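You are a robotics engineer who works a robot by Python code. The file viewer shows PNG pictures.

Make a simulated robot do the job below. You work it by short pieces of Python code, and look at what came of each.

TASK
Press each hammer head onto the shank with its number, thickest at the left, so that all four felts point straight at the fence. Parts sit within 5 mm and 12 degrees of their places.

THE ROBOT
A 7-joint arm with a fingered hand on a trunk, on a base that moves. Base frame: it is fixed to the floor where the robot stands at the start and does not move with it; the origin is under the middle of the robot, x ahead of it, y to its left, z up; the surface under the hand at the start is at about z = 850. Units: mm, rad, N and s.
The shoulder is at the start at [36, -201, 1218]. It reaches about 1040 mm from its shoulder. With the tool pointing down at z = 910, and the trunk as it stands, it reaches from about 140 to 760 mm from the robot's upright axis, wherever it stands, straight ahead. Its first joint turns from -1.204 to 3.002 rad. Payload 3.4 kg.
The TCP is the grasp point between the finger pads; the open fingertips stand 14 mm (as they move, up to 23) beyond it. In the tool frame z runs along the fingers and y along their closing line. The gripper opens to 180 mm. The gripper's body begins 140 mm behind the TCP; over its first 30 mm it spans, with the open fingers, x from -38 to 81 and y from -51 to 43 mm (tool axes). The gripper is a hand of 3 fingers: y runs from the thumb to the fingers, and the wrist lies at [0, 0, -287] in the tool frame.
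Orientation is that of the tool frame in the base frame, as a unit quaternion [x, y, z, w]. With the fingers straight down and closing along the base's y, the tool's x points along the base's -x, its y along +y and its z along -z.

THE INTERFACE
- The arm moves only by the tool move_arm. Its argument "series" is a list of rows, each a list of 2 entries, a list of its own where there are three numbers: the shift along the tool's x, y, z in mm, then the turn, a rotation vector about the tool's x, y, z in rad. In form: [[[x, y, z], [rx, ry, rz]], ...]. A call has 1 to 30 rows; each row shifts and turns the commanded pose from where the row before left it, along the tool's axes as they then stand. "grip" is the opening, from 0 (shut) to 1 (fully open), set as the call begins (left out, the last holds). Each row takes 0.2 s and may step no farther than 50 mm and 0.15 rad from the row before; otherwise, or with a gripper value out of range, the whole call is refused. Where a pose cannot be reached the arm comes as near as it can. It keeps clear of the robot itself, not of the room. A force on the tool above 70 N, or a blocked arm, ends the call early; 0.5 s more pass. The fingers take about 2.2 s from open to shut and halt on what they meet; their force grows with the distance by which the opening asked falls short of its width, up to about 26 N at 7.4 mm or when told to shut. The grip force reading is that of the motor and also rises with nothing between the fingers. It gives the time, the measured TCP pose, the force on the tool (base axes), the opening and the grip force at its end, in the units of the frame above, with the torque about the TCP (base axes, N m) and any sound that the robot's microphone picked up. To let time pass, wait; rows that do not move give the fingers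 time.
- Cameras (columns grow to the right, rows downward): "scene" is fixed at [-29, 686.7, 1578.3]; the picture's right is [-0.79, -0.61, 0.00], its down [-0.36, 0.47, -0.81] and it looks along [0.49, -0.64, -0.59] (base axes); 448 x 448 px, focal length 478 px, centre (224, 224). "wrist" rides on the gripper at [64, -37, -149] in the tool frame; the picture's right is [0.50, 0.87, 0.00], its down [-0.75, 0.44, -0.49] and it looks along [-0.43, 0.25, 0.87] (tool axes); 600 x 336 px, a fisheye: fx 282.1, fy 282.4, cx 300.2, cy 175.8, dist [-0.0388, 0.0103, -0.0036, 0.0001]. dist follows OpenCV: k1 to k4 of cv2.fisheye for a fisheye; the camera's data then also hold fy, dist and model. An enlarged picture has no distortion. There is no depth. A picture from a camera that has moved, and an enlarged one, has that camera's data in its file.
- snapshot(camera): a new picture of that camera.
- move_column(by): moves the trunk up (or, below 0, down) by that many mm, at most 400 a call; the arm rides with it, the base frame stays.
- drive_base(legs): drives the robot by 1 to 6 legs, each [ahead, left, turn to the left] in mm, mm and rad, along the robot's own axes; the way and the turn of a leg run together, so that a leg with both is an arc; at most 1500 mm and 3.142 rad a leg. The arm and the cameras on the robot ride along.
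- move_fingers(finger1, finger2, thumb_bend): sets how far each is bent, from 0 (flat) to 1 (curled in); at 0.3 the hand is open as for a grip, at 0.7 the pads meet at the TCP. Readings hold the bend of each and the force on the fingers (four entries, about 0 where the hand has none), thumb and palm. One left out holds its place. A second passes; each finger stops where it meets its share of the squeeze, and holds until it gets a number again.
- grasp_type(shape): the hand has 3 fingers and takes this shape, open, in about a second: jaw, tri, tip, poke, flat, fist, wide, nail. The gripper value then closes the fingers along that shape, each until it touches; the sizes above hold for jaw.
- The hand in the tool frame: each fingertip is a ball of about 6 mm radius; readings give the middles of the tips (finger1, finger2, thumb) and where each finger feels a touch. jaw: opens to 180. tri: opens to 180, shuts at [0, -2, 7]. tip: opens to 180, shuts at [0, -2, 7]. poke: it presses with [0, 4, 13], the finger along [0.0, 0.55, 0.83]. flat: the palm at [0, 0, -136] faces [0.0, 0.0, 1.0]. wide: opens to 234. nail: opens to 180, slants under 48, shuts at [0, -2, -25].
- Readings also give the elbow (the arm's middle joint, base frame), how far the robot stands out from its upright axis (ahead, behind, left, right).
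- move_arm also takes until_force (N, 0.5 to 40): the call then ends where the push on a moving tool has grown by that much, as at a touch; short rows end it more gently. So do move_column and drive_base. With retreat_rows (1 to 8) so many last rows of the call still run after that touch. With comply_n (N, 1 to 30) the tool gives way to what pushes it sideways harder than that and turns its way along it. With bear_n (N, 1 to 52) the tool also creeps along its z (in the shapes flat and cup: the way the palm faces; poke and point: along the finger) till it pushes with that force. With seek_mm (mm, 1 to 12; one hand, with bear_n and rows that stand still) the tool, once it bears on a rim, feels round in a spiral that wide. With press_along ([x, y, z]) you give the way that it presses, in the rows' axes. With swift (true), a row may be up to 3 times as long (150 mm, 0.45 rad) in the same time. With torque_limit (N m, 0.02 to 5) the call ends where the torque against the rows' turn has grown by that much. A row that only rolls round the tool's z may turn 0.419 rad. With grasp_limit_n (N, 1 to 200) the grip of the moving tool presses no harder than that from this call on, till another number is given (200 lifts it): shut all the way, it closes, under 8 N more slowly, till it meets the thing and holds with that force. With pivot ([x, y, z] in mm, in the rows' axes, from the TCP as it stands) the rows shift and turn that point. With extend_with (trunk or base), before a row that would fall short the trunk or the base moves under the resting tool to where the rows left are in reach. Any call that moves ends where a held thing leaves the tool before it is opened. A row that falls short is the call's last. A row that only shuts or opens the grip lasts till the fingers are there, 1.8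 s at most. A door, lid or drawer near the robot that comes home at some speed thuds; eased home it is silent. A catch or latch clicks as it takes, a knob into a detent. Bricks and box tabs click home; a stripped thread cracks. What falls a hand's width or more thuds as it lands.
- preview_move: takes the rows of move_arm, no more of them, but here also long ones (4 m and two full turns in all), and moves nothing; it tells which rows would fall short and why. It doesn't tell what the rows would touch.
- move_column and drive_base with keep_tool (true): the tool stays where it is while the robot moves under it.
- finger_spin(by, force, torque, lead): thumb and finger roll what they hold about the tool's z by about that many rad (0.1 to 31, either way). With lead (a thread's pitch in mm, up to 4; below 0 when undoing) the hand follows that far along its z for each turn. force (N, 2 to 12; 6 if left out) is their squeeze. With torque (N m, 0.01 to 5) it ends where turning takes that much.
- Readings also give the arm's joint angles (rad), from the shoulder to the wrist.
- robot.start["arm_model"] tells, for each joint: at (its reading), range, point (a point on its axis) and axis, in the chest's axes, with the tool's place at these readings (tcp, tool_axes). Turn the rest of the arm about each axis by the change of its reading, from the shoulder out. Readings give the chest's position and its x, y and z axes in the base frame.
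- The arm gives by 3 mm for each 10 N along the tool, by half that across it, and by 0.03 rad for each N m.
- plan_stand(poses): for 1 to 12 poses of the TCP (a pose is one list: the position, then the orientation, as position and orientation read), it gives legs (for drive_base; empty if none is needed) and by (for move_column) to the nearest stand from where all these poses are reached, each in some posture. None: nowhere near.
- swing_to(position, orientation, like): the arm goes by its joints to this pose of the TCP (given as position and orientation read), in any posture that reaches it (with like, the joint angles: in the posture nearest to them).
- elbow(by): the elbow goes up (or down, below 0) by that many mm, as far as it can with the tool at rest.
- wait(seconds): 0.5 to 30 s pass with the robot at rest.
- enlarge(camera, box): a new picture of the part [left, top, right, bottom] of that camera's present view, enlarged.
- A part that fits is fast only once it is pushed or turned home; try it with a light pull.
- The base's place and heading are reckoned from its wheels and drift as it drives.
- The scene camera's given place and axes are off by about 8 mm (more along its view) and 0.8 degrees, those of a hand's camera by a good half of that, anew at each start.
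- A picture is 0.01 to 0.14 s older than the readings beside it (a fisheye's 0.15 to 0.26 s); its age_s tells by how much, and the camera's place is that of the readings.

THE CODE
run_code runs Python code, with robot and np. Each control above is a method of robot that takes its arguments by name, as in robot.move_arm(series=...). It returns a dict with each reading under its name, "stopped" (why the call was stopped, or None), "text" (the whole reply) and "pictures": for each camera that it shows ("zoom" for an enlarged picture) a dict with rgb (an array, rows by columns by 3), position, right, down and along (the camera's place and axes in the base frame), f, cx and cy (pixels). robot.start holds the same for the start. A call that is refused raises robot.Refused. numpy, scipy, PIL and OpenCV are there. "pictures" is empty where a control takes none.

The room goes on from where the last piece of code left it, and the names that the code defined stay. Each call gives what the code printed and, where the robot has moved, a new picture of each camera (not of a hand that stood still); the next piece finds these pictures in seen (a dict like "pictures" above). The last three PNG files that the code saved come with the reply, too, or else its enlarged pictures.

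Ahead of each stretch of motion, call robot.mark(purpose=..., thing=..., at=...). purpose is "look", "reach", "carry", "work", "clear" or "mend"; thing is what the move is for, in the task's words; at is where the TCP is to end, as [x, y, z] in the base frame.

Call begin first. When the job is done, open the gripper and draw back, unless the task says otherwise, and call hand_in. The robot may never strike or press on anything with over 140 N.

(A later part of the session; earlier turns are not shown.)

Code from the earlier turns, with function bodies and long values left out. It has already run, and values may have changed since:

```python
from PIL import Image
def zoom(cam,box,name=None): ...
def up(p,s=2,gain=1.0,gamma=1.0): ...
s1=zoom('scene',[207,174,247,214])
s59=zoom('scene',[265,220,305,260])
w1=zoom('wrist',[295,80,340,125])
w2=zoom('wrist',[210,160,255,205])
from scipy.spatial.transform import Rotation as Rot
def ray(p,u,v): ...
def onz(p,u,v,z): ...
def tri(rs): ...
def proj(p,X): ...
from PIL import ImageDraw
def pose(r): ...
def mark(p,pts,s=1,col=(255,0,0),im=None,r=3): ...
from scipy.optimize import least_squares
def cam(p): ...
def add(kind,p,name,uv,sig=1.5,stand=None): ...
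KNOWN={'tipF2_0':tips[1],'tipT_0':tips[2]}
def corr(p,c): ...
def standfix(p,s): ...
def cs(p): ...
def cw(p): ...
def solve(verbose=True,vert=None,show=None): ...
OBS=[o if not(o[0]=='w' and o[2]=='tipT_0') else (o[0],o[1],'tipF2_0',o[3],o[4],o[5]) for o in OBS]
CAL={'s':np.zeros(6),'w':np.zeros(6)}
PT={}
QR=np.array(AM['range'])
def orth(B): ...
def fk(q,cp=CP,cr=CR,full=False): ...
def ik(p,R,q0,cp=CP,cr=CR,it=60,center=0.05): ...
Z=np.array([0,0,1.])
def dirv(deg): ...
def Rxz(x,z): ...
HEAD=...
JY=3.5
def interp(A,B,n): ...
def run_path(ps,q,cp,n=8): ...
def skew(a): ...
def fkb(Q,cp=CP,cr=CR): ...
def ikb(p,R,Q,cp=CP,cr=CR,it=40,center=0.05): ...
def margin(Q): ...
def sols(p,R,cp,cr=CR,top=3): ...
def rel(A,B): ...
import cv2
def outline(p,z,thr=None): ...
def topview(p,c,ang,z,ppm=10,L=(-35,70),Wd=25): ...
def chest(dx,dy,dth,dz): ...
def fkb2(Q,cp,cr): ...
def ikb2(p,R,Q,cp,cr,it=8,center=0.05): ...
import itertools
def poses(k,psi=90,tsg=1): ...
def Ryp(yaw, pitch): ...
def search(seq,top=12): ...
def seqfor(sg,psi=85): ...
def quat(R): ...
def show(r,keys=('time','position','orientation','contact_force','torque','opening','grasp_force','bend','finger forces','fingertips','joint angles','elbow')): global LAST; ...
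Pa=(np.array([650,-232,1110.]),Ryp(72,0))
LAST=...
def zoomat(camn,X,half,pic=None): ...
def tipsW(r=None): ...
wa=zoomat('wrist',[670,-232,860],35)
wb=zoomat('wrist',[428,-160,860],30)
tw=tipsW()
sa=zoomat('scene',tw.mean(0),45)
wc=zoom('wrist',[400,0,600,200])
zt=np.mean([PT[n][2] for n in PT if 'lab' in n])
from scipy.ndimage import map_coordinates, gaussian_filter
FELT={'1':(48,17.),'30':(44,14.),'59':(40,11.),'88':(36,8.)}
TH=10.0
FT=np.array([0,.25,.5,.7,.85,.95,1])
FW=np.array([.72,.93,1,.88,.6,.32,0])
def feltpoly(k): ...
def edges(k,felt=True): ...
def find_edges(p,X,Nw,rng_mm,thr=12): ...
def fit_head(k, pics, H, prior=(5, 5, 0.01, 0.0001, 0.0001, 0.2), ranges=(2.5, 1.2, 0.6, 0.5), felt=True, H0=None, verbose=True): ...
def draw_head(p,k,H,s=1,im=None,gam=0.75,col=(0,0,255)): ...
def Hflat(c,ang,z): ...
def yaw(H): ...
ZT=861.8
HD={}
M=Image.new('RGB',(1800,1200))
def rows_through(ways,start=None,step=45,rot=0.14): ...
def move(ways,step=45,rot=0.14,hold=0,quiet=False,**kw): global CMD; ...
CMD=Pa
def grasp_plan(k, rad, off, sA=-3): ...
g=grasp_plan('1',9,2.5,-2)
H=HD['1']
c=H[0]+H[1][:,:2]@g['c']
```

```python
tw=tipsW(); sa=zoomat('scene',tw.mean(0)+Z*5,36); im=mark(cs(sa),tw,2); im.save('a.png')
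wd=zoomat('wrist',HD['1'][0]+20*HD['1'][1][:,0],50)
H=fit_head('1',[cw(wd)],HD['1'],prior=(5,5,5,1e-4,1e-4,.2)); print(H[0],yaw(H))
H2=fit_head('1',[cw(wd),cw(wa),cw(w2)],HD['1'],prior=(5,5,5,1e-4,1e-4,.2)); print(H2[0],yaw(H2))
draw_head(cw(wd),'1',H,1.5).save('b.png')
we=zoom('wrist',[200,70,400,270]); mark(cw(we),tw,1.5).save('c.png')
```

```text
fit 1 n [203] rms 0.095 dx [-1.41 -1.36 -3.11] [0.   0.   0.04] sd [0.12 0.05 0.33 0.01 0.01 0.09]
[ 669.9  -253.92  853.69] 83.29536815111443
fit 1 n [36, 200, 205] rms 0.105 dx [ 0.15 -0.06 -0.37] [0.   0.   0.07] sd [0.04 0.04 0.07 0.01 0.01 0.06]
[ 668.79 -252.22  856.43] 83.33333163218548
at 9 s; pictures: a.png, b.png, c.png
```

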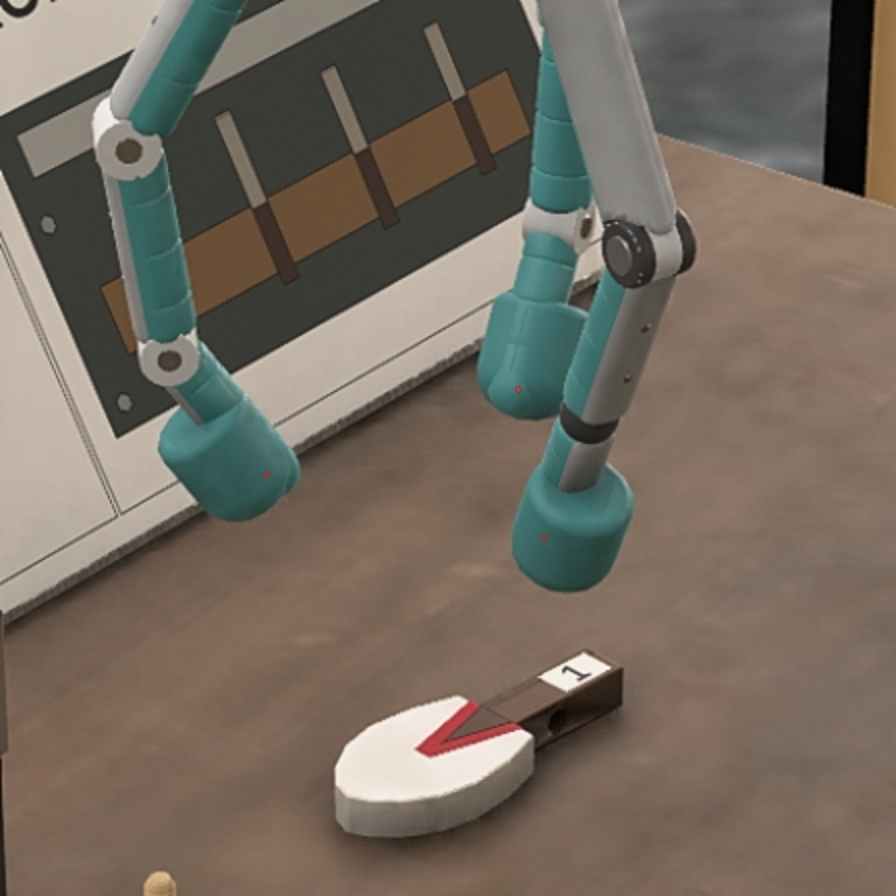

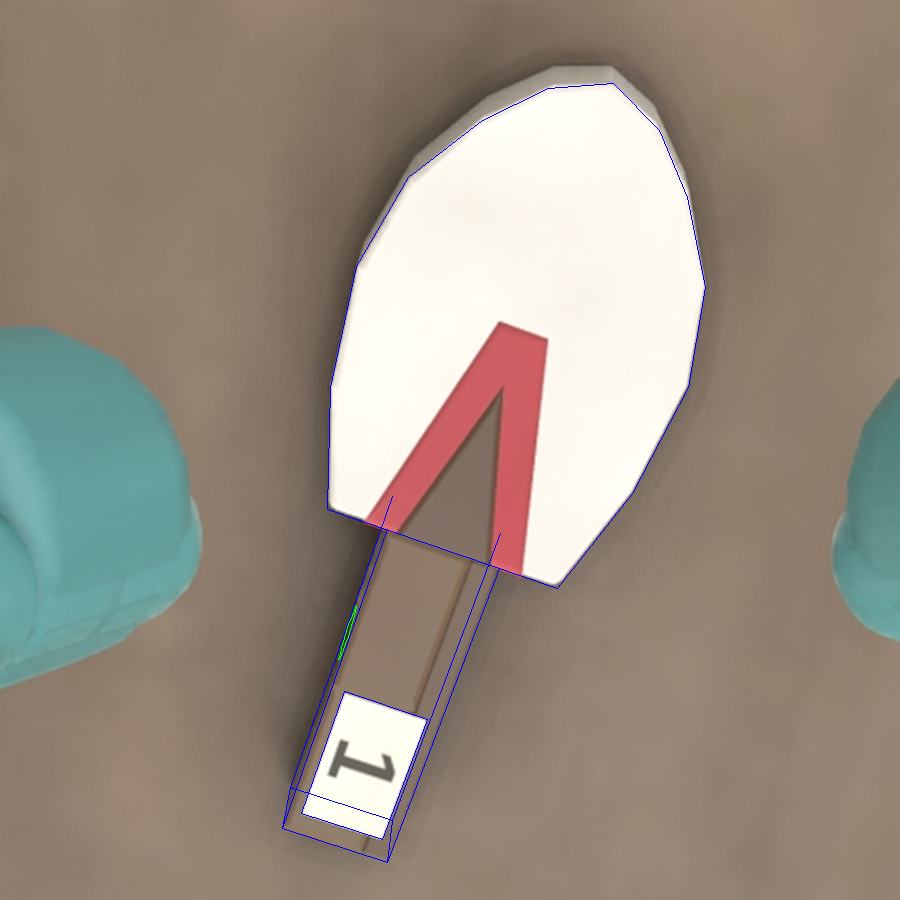

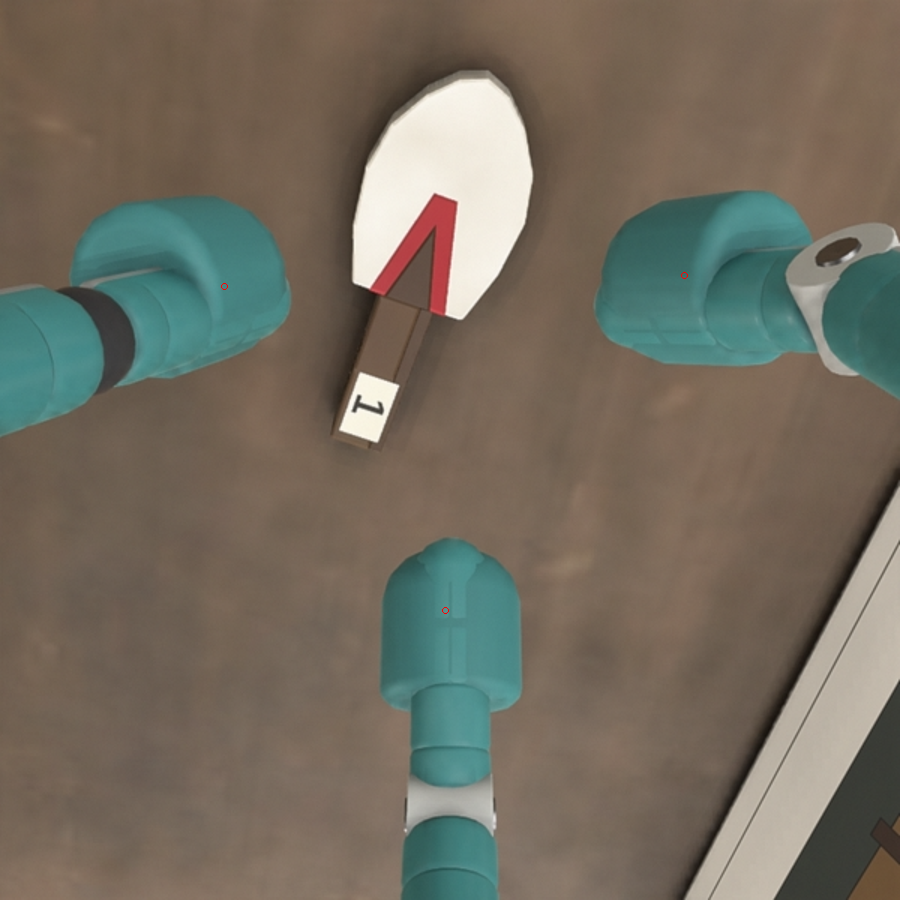

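```python
r=robot.snapshot(camera='wrist'); print(r['text'])
r=robot.wait(seconds=0.5); show(r)
tw=tipsW()
def circ(p,c,rad,s,im,col=(255,0,0)):
    d=ImageDraw.Draw(im); v=c-p['position']; v/=np.linalg.norm(v); a=np.cross(v,p['down']); a/=np.linalg.norm(a); b=np.cross(v,a)
    uv=proj(p,np.array([c+rad*(np.cos(t)*a+np.sin(t)*b) for t in np.linspace(0,6.29,40)]))*s; d.line([tuple(u) for u in uv],fill=col); return im
im=up(we,1.5)
for t in tw: circ(cw(we),t,6,1.5,im)
im.save('a.png')
sb=zoomat('scene',tw.mean(0)+Z*5,26); im=up(sb,2)
for t in tw: circ(cs(sb),t,6,2,im)
im.save('b.png')
```

```text
taken
stopped: None | time: 9.8 ; position: [678.0, -228.1, 935.1] ; orientation: [0.801, 0.599, 0.001, -0.003] ; contact_force: [0.2, -0.1, 0.5] ; torque: [0.01, 0.02, 0.03] ; opening: 64.0 ; grasp_force: 0.2 ; bend: [0.55, 0.56, 0.56] ; finger forces: [0.0, 0.0, 0.1, 0.0, 0.0, 0.0] ; fingertips: [[33.7, 18.9, 7.2], [-32.6, 19.2, 7.4], [-0.2, -37.5, 7.5]] ; joint angles: [1.88, 0.628, -1.951, 1.477, 1.801, -1.367, 1.072] ; elbow: [358.3, -402.2, 1291.4]
  extra {'mean force': [-0.13, -0.31, -0.71]}
at 10 s; pictures: scene, wrist, a.png, b.png
```

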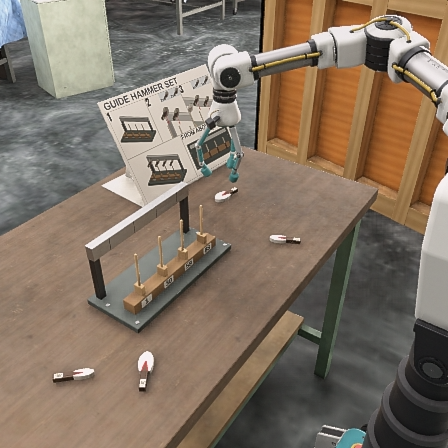

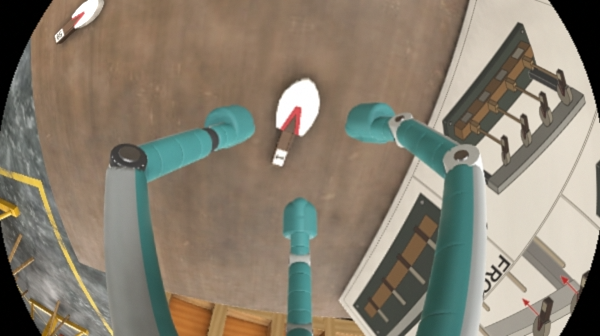

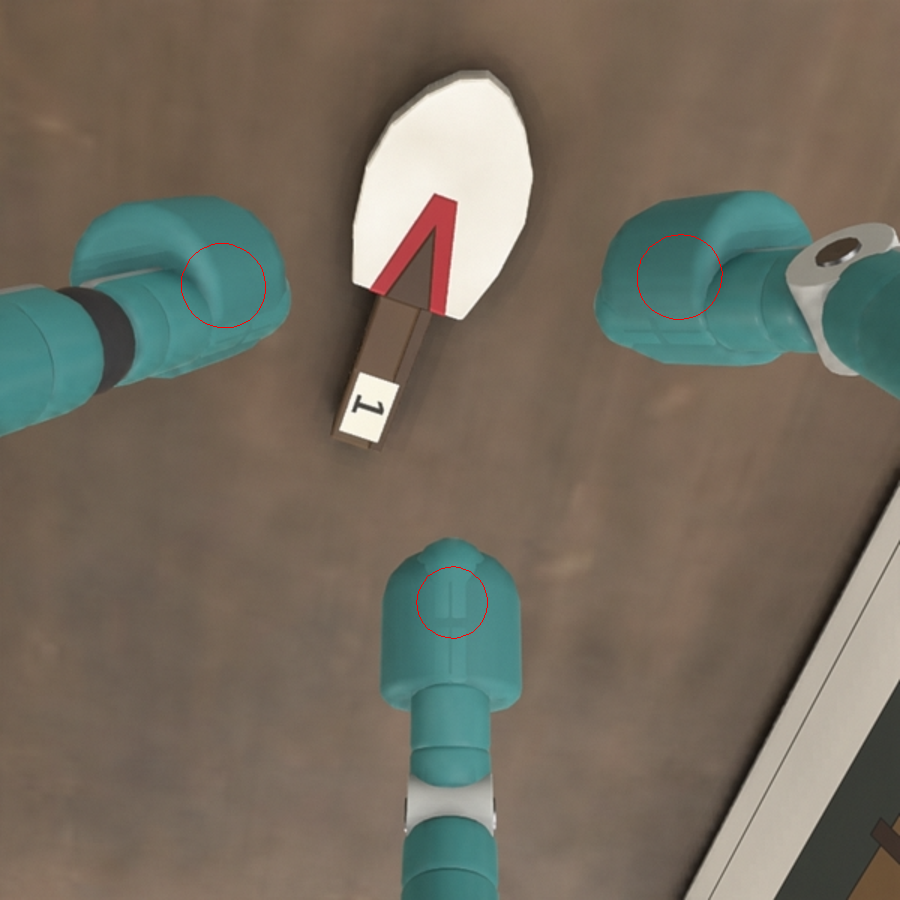

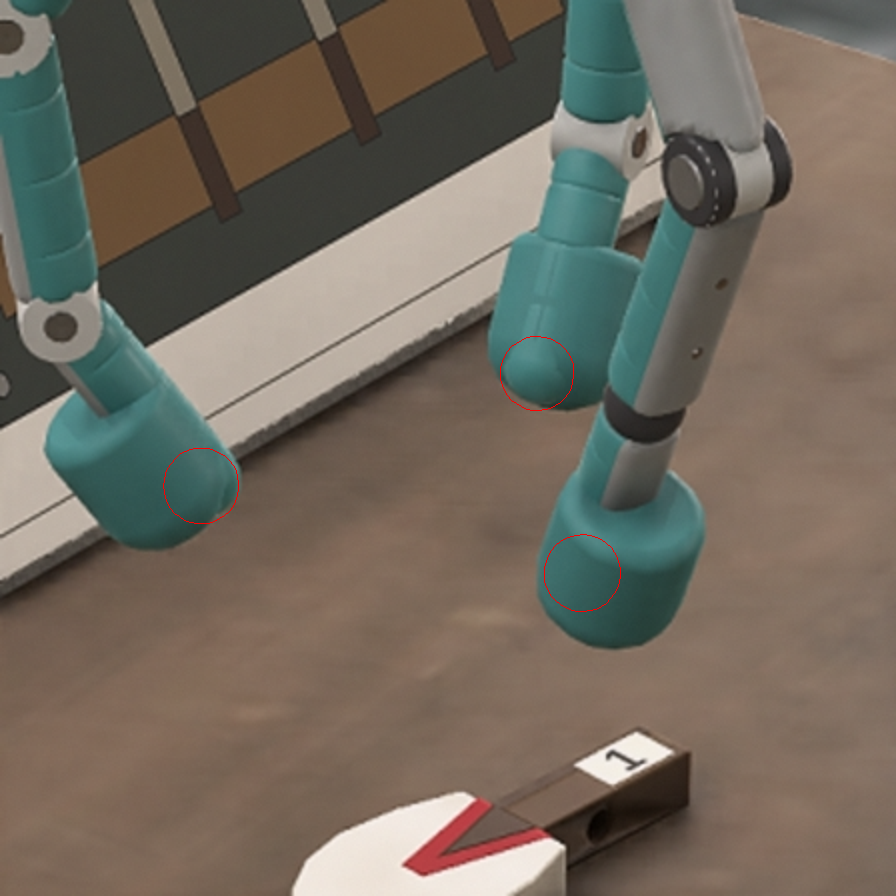

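```python
wd=zoomat('wrist',HD['1'][0]+20*HD['1'][1][:,0],50)
H=fit_head('1',[cw(wd)],HD['1'],prior=(5,5,5,1e-4,1e-4,.2)); print(H[0],yaw(H))
we=zoom('wrist',[200,70,400,270]); im=up(we,2)
for t in tw: circ(cw(we),t,6,2,im)
im.save('a.png')
draw_head(cw(wd),'1',HD['1'],1.5).save('b.png')
```

```text
fit 1 n [202] rms 0.095 dx [-0.71 -1.14 -2.59] [0.   0.   0.06] sd [0.12 0.05 0.33 0.01 0.01 0.09]
[ 669.77 -253.19  854.21] 83.31387908500537
at 10 s; pictures: a.png, b.png
```

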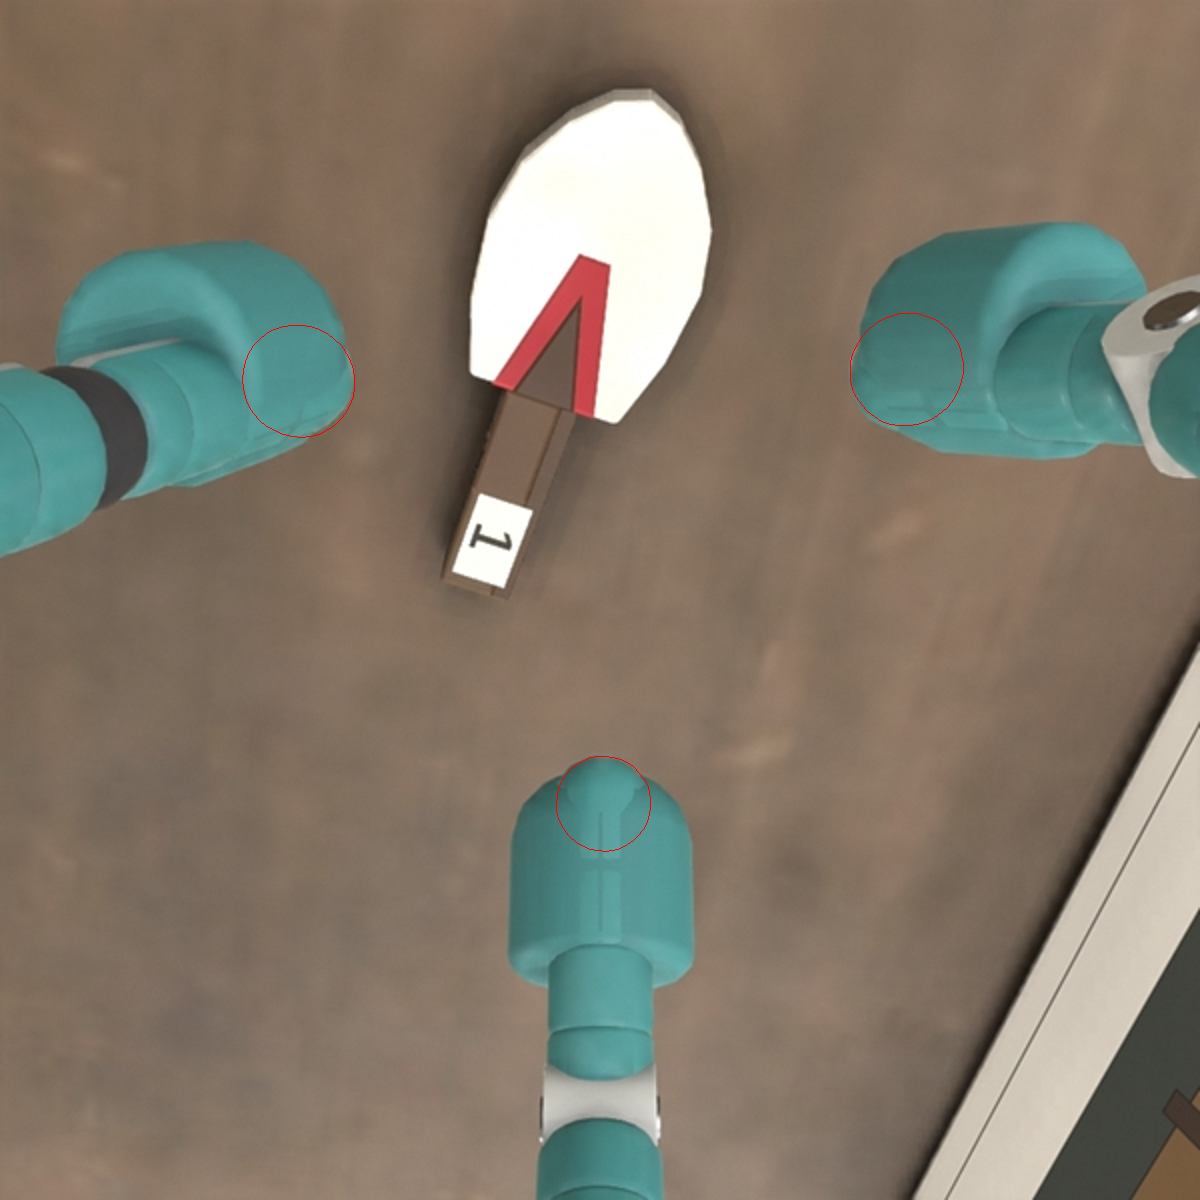

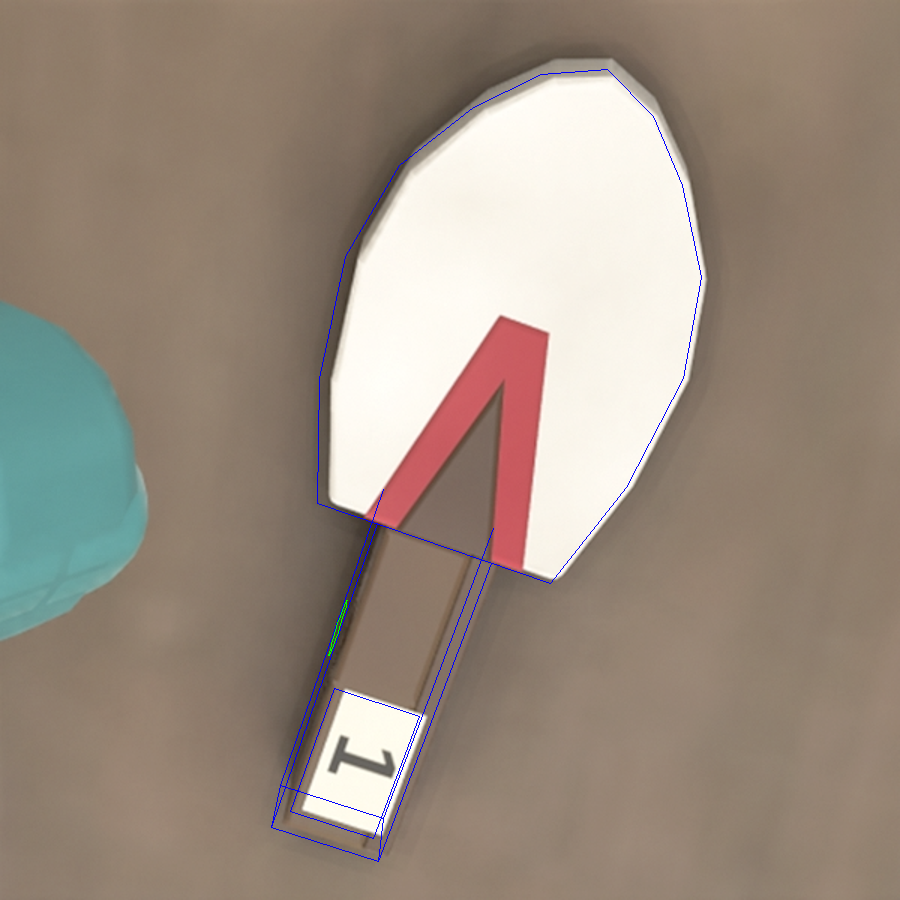

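```python
def add_head(kind,praw,k,H,tag=''):
    p=corr(praw,CAL[kind]); L,w=FELT[k]
    sig=max(0.8,0.25*p['f']/np.linalg.norm(H[0]-p['position']))
    for n,X in {'labA':(-19.5,4.6),'labC':(-4.4,-4.6),'redtip':(14+L/2,0),'labTip':(14+L,0)}.items():
        add(kind,praw,k+tag+n,proj(p,H[0]+H[1]@np.array([*X,TH/2])),sig)
OBS=[o for o in OBS if not(o[2][:1] in '15' and any(s in o[2] for s in('lab','red','junc')))]
free=(5,5,5,.02,.02,.2)
for kind,p,k in [('w',w2,'1'),('w',wa,'1'),('w',wd,'1'),('s',s1,'1'),('w',w1,'59'),('w',wb,'59'),('s',s59,'59')]:
    add_head(kind,p,k,fit_head(k,[corr(p,CAL[kind])],HD[k],prior=free))
OBS=[o for o in OBS if not(o[0]=='w' and o[2]=='tipF2_0')]
for i,(n,uv) in enumerate([('tipF1_1',(907,369.5)),('tipF2_1',(601,804)),('tipT_1',(297,381))]):
    KNOWN[n]=tw[i]; add('w',we,n,np.array(uv)/2,1.7)
add('s',sb,'tipF2_1',np.array([536,370])/2,2); add('s',sb,'tipF1_1',np.array([203,483])/2,2)
solve(vert=0.5,show=['sh','lab','red'])
ZT=np.mean([PT[n][2] for n in PT if n in {o[2] for o in OBS} and 'lab' in n]); print(ZT)
HD['1']=fit_head('1',[cw(wd)],Hflat(HD['1'][0],yaw(HD['1']),ZT-5)); print(HD['1'][0],yaw(HD['1']))
g=grasp_plan('1',7.5,1,-1); H=HD['1']; c=H[0]+H[1][:,:2]@g['c']; print(g,c)
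Rg=Ryp(yaw(H)+g['ang'],0)
move([(np.array([c[0],c[1],874.]),Rg)],step=25,quiet=True)
r=move([(np.array([c[0],c[1],860.]),Rg)],step=1.5,until_force=2.0)
print(r['text'])
```

```text
fit 1 n [205] rms 0.081 dx [ 0.38 -0.66 -1.38] [ 0.61 -0.72  0.74] sd [0.15 0.74 1.1  0.26 0.56 0.4 ]
fit 1 n [205] rms 0.069 dx [0.04 0.19 0.45] [ 1.55  0.78 -0.12] sd [0.17 0.14 0.65 0.89 0.73 0.12]
fit 1 n [198] rms 0.061 dx [-0.93 -1.1  -3.06] [ 0.94  1.2  -0.07] sd [0.16 0.1  0.37 0.84 0.45 0.1 ]
fit 1 n [205] rms 0.115 dx [2.11 2.03 1.82] [ 0.42  0.54 -0.04] sd [2.38 2.26 2.01 0.19 0.16 0.21]
fit 59 n [176] rms 0.073 dx [ 0.69  0.15 -2.54] [-0.09 -0.81 -0.04] sd [0.5  0.16 1.83 1.06 0.74 0.1 ]
fit 59 n [173] rms 0.08 dx [-0.03  0.15 -0.36] [-1.5   1.15  0.16] sd [0.78 0.44 1.53 0.85 0.6  0.19]
fit 59 n [174] rms 0.122 dx [0.28 5.02 3.38] [-0.01 -0.54  1.63] sd [0.11 1.84 1.37 0.22 0.65 0.9 ]
cost 27.414349515004307
s [-0.4  -4.28  0.14] [ 0.58  0.1  -0.34]
w [ 1.44 -1.9  -2.86] [-0.32 -0.32  0.5 ]
1labA [ 662.53 -271.6   860.45] [0.22 0.27 0.54]
1labC [ 673.51 -257.6   860.37] [0.24 0.28 0.55]
1labTip [ 677.15 -190.97  860.04] [0.3  0.28 0.55]
1redtip [ 674.19 -214.84  860.15] [0.27 0.28 0.55]
59labA [ 395.93 -171.06  860.37] [0.29 0.32 0.55]
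59labC [ 413.7  -171.46  860.34] [0.28 0.3  0.55]
59labTip [ 462.44 -138.29  859.84] [0.32 0.28 0.54]
59redtip [ 444.95 -148.29  859.97] [0.3  0.29 0.54]
sh1 [545.63 221.45 992.48] [0.96 0.78 0.64]
sh30 [549.64 151.42 992.35] [0.86 0.68 0.63]
sh59 [553.48  81.15 992.18] [0.75 0.58 0.63]
sh88 [557.26  11.12 992.22] [0.65 0.49 0.62]
[('s', 'tipF2_0', array([2.7, 1.2])), ('s', 'tipT_0', array([ 1.2, -2.2])), ('w', 'tipF2_1', array([ 2.2, -0.3]))]
860.2348381195161
fit 1 n [202] rms 0.102 dx [-0.26 -1.03 -0.  ] [ 0.    0.   -0.24] sd [0.05 0.05 0.01 0.01 0.01 0.1 ]
[ 669.71 -252.73  855.23] 83.02284476531521
{'c': array([25.86, -4.1 ]), 'ang': np.float64(-10.714944964014066), 'r': np.float64(27.457441295523203), 'A': array([ -1. , -13.5]), 'B': array([ 47.43, -22.66]), 'T': array([31.15, 23.86])} [ 676.93 -227.56  855.23]
stopped: stopped in row 10: the force on the tool changed by as much as was asked; the commanded pose now lies on the row's line, as far along as the tool got | time: 13.3 ; position: [676.9, -227.1, 864.4] ; orientation: [0.806, 0.592, 0.0, 0.001] ; contact_force: [0.0, 0.2, 1.4] ; torque: [0.0, -0.03, -0.01] ; opening: 64.5 ; grasp_force: 0.0 ; bend: [0.56, 0.56, 0.56] ; finger forces: [1.1, 0.3, 0.0, 0.0, 0.0, 0.1] ; fingertips: [[34.1, 18.4, 7.4], [-32.6, 19.2, 7.4], [-0.2, -39.2, 6.6]] ; joint angles: [1.744, 0.611, -1.97, 1.452, 1.712, -1.26, 1.105] ; elbow: [364.5, -394.9, 1258.2]
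  extra {'touch': [[35.5, 19.7, 15.0], [-33.7, 18.7, 14.6], None], "joints allow a turn about the tool's z of": [1.92, -4.014], 'stopped in row 10': "the force on the tool changed by as much as was asked; the commanded pose now lies on the row's line, as far along as the tool got"}
time: 13.3
position: [676.9, -227.1, 864.4]
orientation: [0.806, 0.592, 0.0, 0.001]
contact_force: [0.0, 0.2, 1.4]
torque: [0.0, -0.03, -0.01]
opening: 64.5
grasp_force: 0.0
shape: jaw
bend: [0.56, 0.56, 0.56]
finger forces: [1.1, 0.3, 0.0, 0.0, 0.0, 0.1]
fingertips: [[34.1, 18.4, 7.4], [-32.6, 19.2, 7.4], [-0.2, -39.2, 6.6]]
touch: [[35.5, 19.7, 15.0], [-33.7, 18.7, 14.6], -]
joint angles: [1.744, 0.611, -1.97, 1.452, 1.712, -1.26, 1.105]
elbow: [364.5, -394.9, 1258.2]
joints allow a turn about the tool's z of: [1.92, -4.014]
trunk travel left (down, up): [-336.0, 207.0]
robot x, y, heading: [1.7, -0.5, 0.004]
stands out: [741.0, 255.0, 237.0, 486.0]
chest position: [18.0, -6.1, 1228.9]
chest axes: [[0.9988, 0.0002, -0.0484], [0.0, 1.0, 0.0039], [0.0484, -0.0039, 0.9988]]
stopped in row 10: the force on the tool changed by as much as was asked; the commanded pose now lies on the row's line, as far along as the tool got
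at 13 s; pictures: scene, wrist
```

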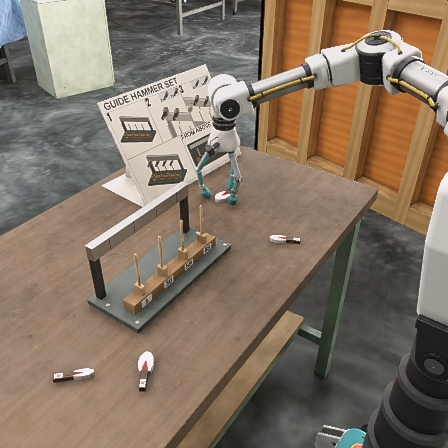

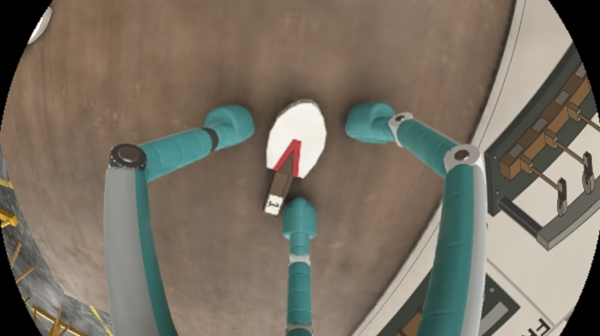

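```python
wf=zoomat('wrist',HD['1'][0]+20*HD['1'][1][:,0],65)
H=fit_head('1',[cw(wf)],HD['1'],prior=free); print(H[0],yaw(H))
add_head('w',wf,'1',H)
r=robot.move_arm(series=[[[0,0,-0.3],[0,0,0]],[[0,0,0],[0,0,0]],[[0,0,0],[0,0,0]],[[0,0,0],[0,0,0]],[[0,0,0],[0,0,0]],[[0,0,0],[0,0,0]]],grip=0,grasp_limit_n=15); show(r); CMD=pose(r)
wg=zoomat('wrist',HD['1'][0]+20*HD['1'][1][:,0],65); sg_=zoomat('scene',HD['1'][0]+20*HD['1'][1][:,0],24)
H1=fit_head('1',[cw(wg)],H,prior=(5,5,2,.1,.1,.2)); print(H1[0],yaw(H1))
draw_head(cw(wg),'1',H1,1.5).save('a.png'); up(sg_,2).save('b.png')
```

```text
fit 1 n [200] rms 0.061 dx [0.11 0.59 0.48] [ 0.73  1.32 -0.16] sd [0.16 0.09 0.27 0.68 0.32 0.09]
[ 669.14 -252.55  855.72] 82.8693857133907
stopped: None | time: 15.3 ; position: [677.7, -227.1, 865.4] ; orientation: [0.807, 0.591, 0.0, 0.002] ; contact_force: [0.3, -1.5, 2.2] ; torque: [-0.03, -0.04, 0.01] ; opening: 33.3 ; grasp_force: 13.0 ; bend: [0.61, 0.64, 0.62] ; finger forces: [0.4, 2.9, 0.0, 0.0, 1.3, 0.1] ; fingertips: [[23.2, 14.1, 7.4], [-16.6, 9.5, 8.1], [-0.1, -25.0, 7.4]] ; joint angles: [1.745, 0.609, -1.972, 1.45, 1.712, -1.264, 1.107] ; elbow: [364.5, -394.9, 1258.2]
  extra {'mean force': [-0.06, -0.24, 2.29], 'touch': [[20.6, 8.9, 7.3], [-16.3, 7.6, 12.3], [0.5, -19.5, 7.5]], "joints allow a turn about the tool's z of": [1.92, -4.014]}
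fit 1 n [180] rms 0.068 dx [-0.11  0.17 -0.26] [ 0.73 -0.   -3.36] sd [0.22 0.12 0.37 0.85 0.44 0.12]
[ 668.96 -252.64  855.46] 79.51162292237285
at 15 s; pictures: scene, wrist, a.png, b.png
```

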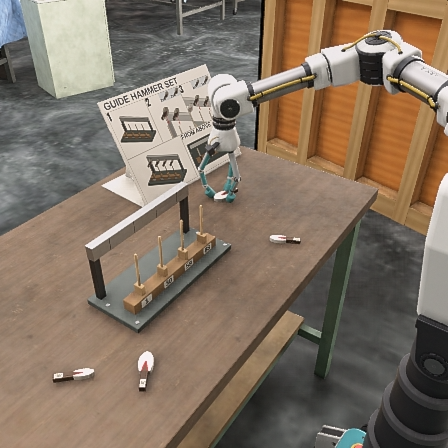

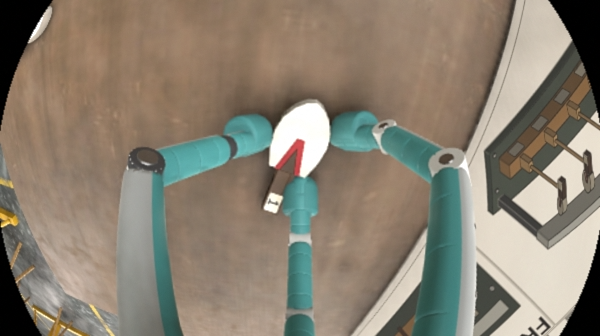

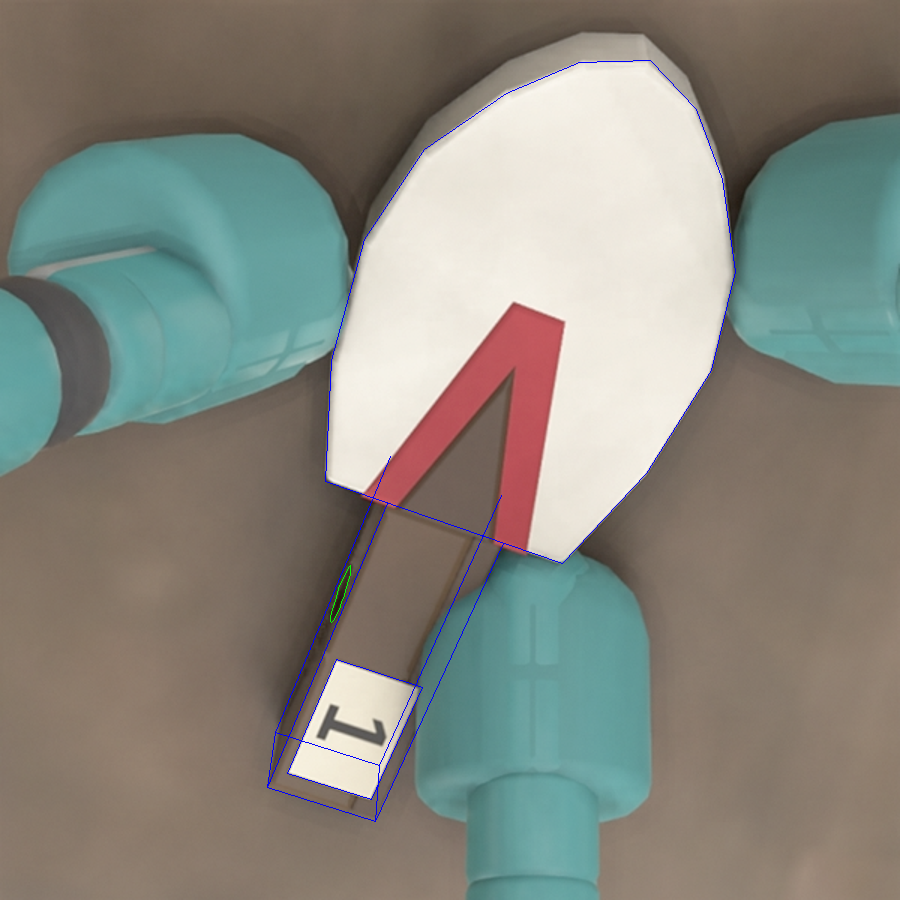

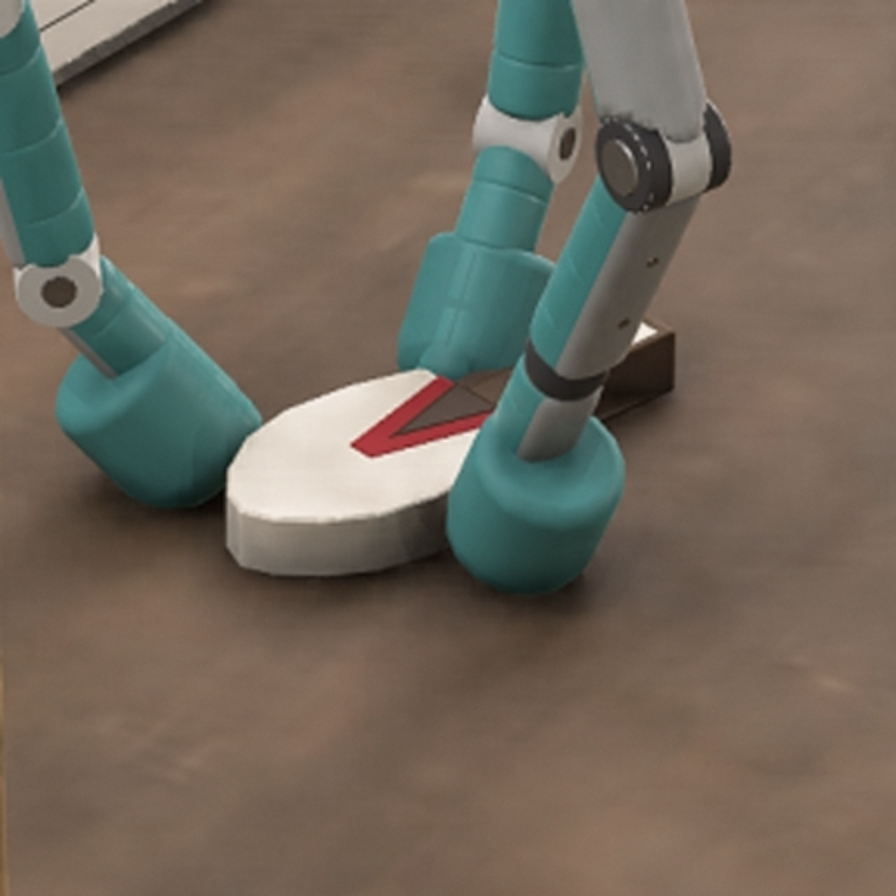

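```python
robot.mark(purpose='carry',thing='hammer head 1',at=[535,245,1000])
r=robot.move_arm(series=[[[0,0,0],[0,0,0]]]*2+[[[0,0,-4],[0,0,0]],[[0,0,-8],[0,0,0]],[[0,0,-12],[0,0,0]],[[0,0,-12],[0,0,0]]]+[[[0,0,0],[0,0,0]]]*2,grip=0,grasp_limit_n=22); show(r); CMD=pose(r)
def inv(A): return -A[1].T@A[0],A[1].T
def mul(A,B): return A[0]+A[1]@B[0],A[1]@B[1]
GH=mul(inv((np.array([677.7,-227.1,865.4]),Rot.from_quat([0.807,0.591,0,0.002]).as_matrix())),H1)
def ghs(G): return f"origin {G[0]} f {G[1][:,0].round(3)} l {G[1][:,1].round(3)} u {G[1][:,2].round(3)}"
print(ghs(GH))
Hn=mul(pose(r),GH)
wg=zoomat('wrist',Hn[0]+20*Hn[1][:,0],65); sg_=zoomat('scene',Hn[0]+20*Hn[1][:,0],24)
H1=fit_head('1',[cw(wg)],Hn,prior=(5,5,2,.1,.1,.2)); GH=mul(inv(pose(r)),H1); print(ghs(GH))
draw_head(cw(wg),'1',H1,1.5).save('a.png'); draw_head(cs(sg_),'1',H1,2).save('b.png')
```

```text
stopped: None | time: 17.4 ; position: [676.0, -226.4, 898.8] ; orientation: [0.807, 0.591, 0.001, 0.001] ; contact_force: [0.1, -0.4, 1.0] ; torque: [0.04, -0.02, 0.03] ; opening: 34.2 ; grasp_force: 15.6 ; bend: [0.62, 0.66, 0.61] ; finger forces: [12.5, 13.6, 0.0, 0.1, 18.3, 0.0] ; fingertips: [[20.3, 12.2, 6.5], [-11.7, 8.4, 5.4], [-0.3, -24.3, 5.9]] ; joint angles: [1.785, 0.621, -1.941, 1.47, 1.733, -1.318, 1.107] ; elbow: [359.4, -401.1, 1273.0]
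  extra {'mean force': [-0.37, 0.25, -0.06], 'touch': [[18.9, 9.3, 5.6], [-11.3, 6.0, 5.3], [1.1, -19.6, 5.9]], "joints allow a turn about the tool's z of": [1.92, -4.014]}
origin [-26.96  -0.66  10.  ] f [ 0.99 -0.12  0.02] l [-0.12 -0.99 -0.03] u [ 0.02  0.02 -1.  ]
fit 1 n [133] rms 0.066 dx [ 2.19 -0.92  1.37] [-0.59 -0.09  1.64] sd [0.34 0.19 0.55 1.11 0.46 0.13]
origin [-24.64   0.02   8.7 ] f [ 0.99 -0.15  0.02] l [-0.15 -0.99 -0.02] u [ 0.02  0.01 -1.  ]
at 17 s; pictures: scene, wrist, a.png, b.png
```

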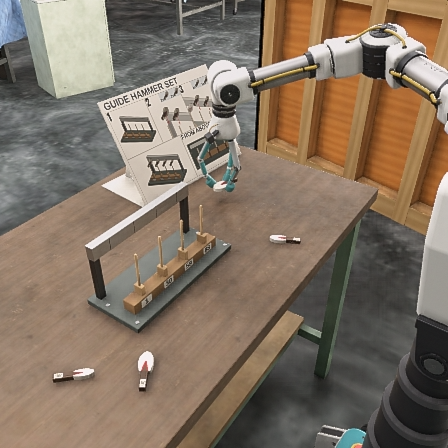

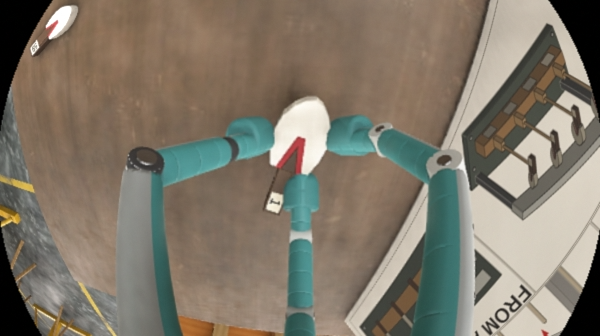

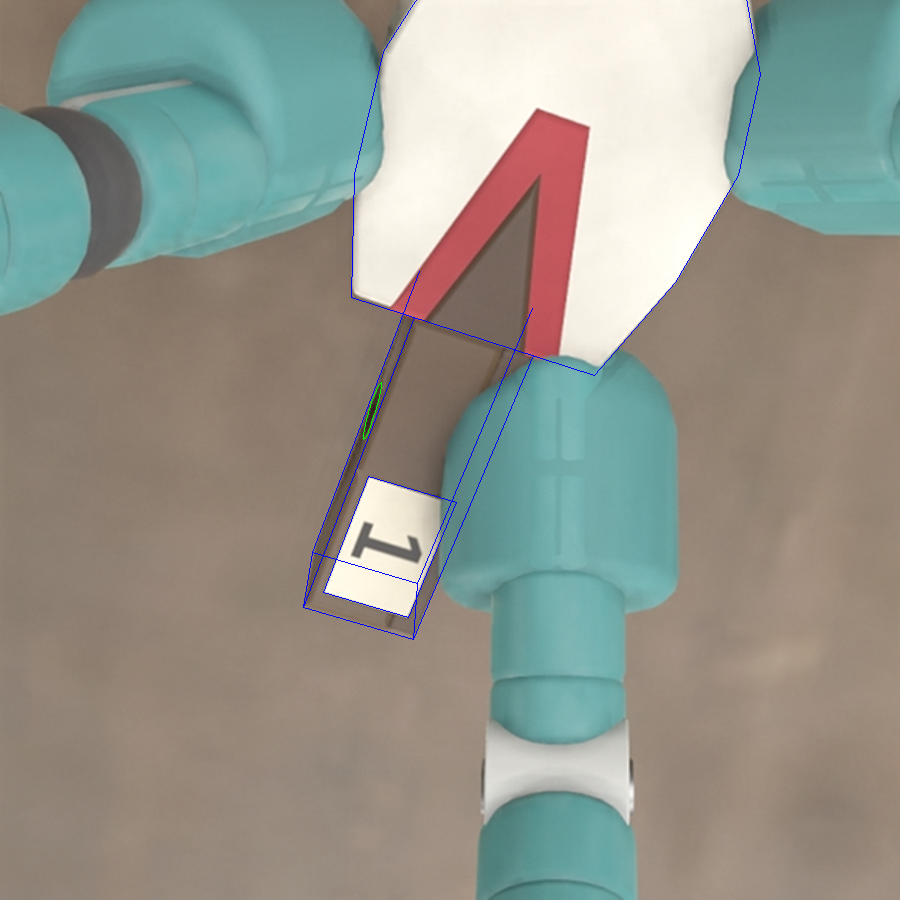

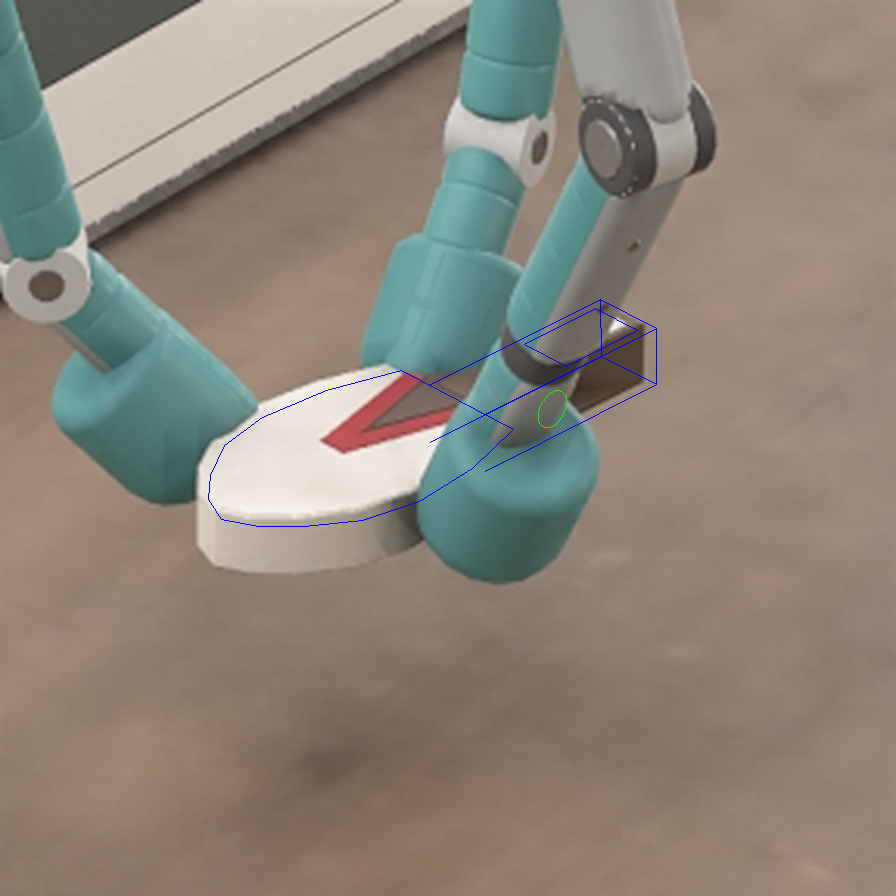

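```python
def mg2(Q):
    m=np.minimum(Q-QR[:,0],QR[:,1]-Q); return np.c_[m,np.abs(Q[:,5])-0.3]
G=np.array(list(itertools.product([-200,-140,-80,-20],[220,280,340,400],[-0.3,-0.15,0,0.15],[-100,0,80])))
ch=[chest(*g) for g in G]; cps=np.array([c[0] for c in ch]); crs=np.array([c[1] for c in ch])
tab={}
for k in ['1','30','59','88']:
    c,a_=HEAD[k]; fp=dirv(a_); f=dirv(JY+90)
    L=[('set',PT['sh'+k]+f*20,Ryp(JY+90,90),[0.6,0.5,-1.1,2,-0.9,-1.2,1.4]),('top',PT['sh'+k]+Z*5,Ryp(JY+90,0),[1.95,.43,-1.9,1.5,1.9,-1.4,1.0]),('turn',PT['sh'+k]+Z*5,Ryp(JY,0),[1.95,.43,-1.9,1.5,1.9,-1.4,2.3])]
    if k!='1': L.append(('pick',c+Z*10+fp*20,Ryp(a_-7,0),[1.7,.3,-1.7,1.5,1.7,-1.4,{'30':-2.7,'59':1.6,'88':-1.3}[k]]))
    for n,p,R,q in L:
        Q,err,pts=ikb2(p,R,np.tile(q,(len(G),1)).astype(float),cps,crs,it=60); tab[k+n]=(Q,np.where(err<2,mg2(Q).min(1),-err/100),pts[:,3])
allm=np.array([v[1] for n,v in tab.items() if n!='30pick']).min(0)
print(list(tab))
for i in np.argsort(-allm)[:14]: print(G[i],np.array([v[1][i] for v in tab.values()]))
i=[j for j,g in enumerate(G) if tuple(g)==(-80,340,0,0)][0]
for n,v in tab.items(): print(n,v[0][i],v[1][i].round(2),v[2][i].round())
```

```text
['1set', '1top', '1turn', '30set', '30top', '30turn', '30pick', '59set', '59top', '59turn', '59pick', '88set', '88top', '88turn', '88pick']
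[-140.    280.      0.15    0.  ] [0.55 0.52 0.47 0.5  0.51 0.53 0.65 0.49 0.49 0.5  0.6  0.53 0.47 0.47 0.58]
[-140.    340.      0.15    0.  ] [0.5  0.51 0.53 0.48 0.49 0.5  0.58 0.52 0.47 0.48 0.6  0.46 0.45 0.45 0.63]
[-140.    340.      0.15   80.  ] [0.68 0.59 0.5  0.61 0.58 0.59 0.65 0.52 0.57 0.57 0.77 0.44 0.55 0.55 0.69]
[-140.    280.      0.15   80.  ] [0.73 0.6  0.44 0.67 0.59 0.52 0.7  0.59 0.58 0.59 0.76 0.5  0.56 0.57 0.56]
[-140.    400.      0.15    0.  ] [0.47 0.5  0.51 0.5  0.47 0.48 0.52 0.48 0.45 0.45 0.6  0.43 0.43 0.43 0.64]
[-140.    220.      0.15    0.  ] [0.63 0.53 0.42 0.55 0.52 0.49 0.65 0.5  0.51 0.52 0.59 0.51 0.49 0.5  0.41]
[-200.    280.      0.15    0.  ] [0.71 0.49 0.5  0.64 0.48 0.49 0.64 0.53 0.47 0.48 0.6  0.41 0.46 0.46 0.45]
[-80. 340.   0.   0.] [0.43 0.55 0.45 0.41 0.53 0.55 0.49 0.44 0.5  0.51 0.6  0.41 0.48 0.48 0.6 ]
[-140.    400.      0.15   80.  ] [0.62 0.58 0.58 0.54 0.57 0.57 0.58 0.46 0.55 0.56 0.77 0.4  0.54 0.54 0.69]
[-80. 280.   0.   0.] [0.49 0.56 0.39 0.43 0.54 0.48 0.58 0.42 0.52 0.54 0.59 0.45 0.5  0.51 0.46]
[-80. 340.   0.  80.] [0.62 0.62 0.42 0.59 0.6  0.53 0.55 0.49 0.59 0.59 0.75 0.39 0.57 0.57 0.59]
[-140.    220.      0.15   80.  ] [0.79 0.6  0.39 0.72 0.6  0.46 0.69 0.65 0.59 0.55 0.68 0.57 0.57 0.58 0.38]
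[-200.    280.      0.15   80.  ] [0.65 0.57 0.58 0.57 0.57 0.58 0.63 0.48 0.56 0.57 0.74 0.37 0.55 0.55 0.4 ]
[-20. 400.   0.  80.] [0.47 0.58 0.37 0.49 0.58 0.51 0.3  0.55 0.56 0.57 0.71 0.44 0.55 0.55 0.67]
1set [ 0.41  0.68 -1.04  2.08 -0.89 -1.05  1.49] 0.43 [ 81. -81. 927.]
1top [ 1.94  0.55 -1.83  1.65  1.83 -1.46  0.99] 0.55 [ 285.  -37. 1316.]
1turn [ 1.98  0.54 -1.9   1.65  1.87 -1.42  2.55] 0.45 [ 283.  -33. 1329.]
30set [ 0.37  0.87 -0.97  2.1  -0.88 -0.95  1.64] 0.41 [  56. -138.  970.]
30top [ 1.94  0.68 -1.84  1.66  1.81 -1.48  0.88] 0.53 [ 262.  -77. 1309.]
30turn [ 1.96  0.67 -1.88  1.66  1.83 -1.46  2.44] 0.55 [ 261.  -75. 1316.]
30pick [ 1.69  0.48 -1.82  2.02  1.52 -1.35 -2.16] 0.49 [ 311.  -10. 1233.]
59set [ 0.31  1.06 -0.88  2.08 -0.91 -0.83  1.84] 0.44 [  28. -183. 1019.]
59top [ 1.94  0.78 -1.85  1.63  1.79 -1.5   0.75] 0.5 [ 239. -110. 1301.]
59turn [ 1.95  0.78 -1.87  1.63  1.8  -1.49  2.32] 0.51 [ 238. -109. 1305.]
59pick [ 1.59  1.34 -1.7   1.81  1.52 -1.41  1.63] 0.6 [  74. -228. 1210.]
88set [ 0.2   1.2  -0.74  2.   -1.01 -0.71  2.09] 0.41 [   2. -212. 1065.]
88top [ 1.93  0.86 -1.85  1.57  1.77 -1.53  0.61] 0.48 [ 219. -133. 1293.]
88turn [ 1.94  0.86 -1.86  1.57  1.78 -1.52  2.18] 0.48 [ 218. -133. 1295.]
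88pick [ 1.65  0.2  -1.78  1.58  1.6  -1.37 -0.92] 0.6 [ 339.   93. 1223.]
at 17 s; pictures: none, as the robot has not moved
```

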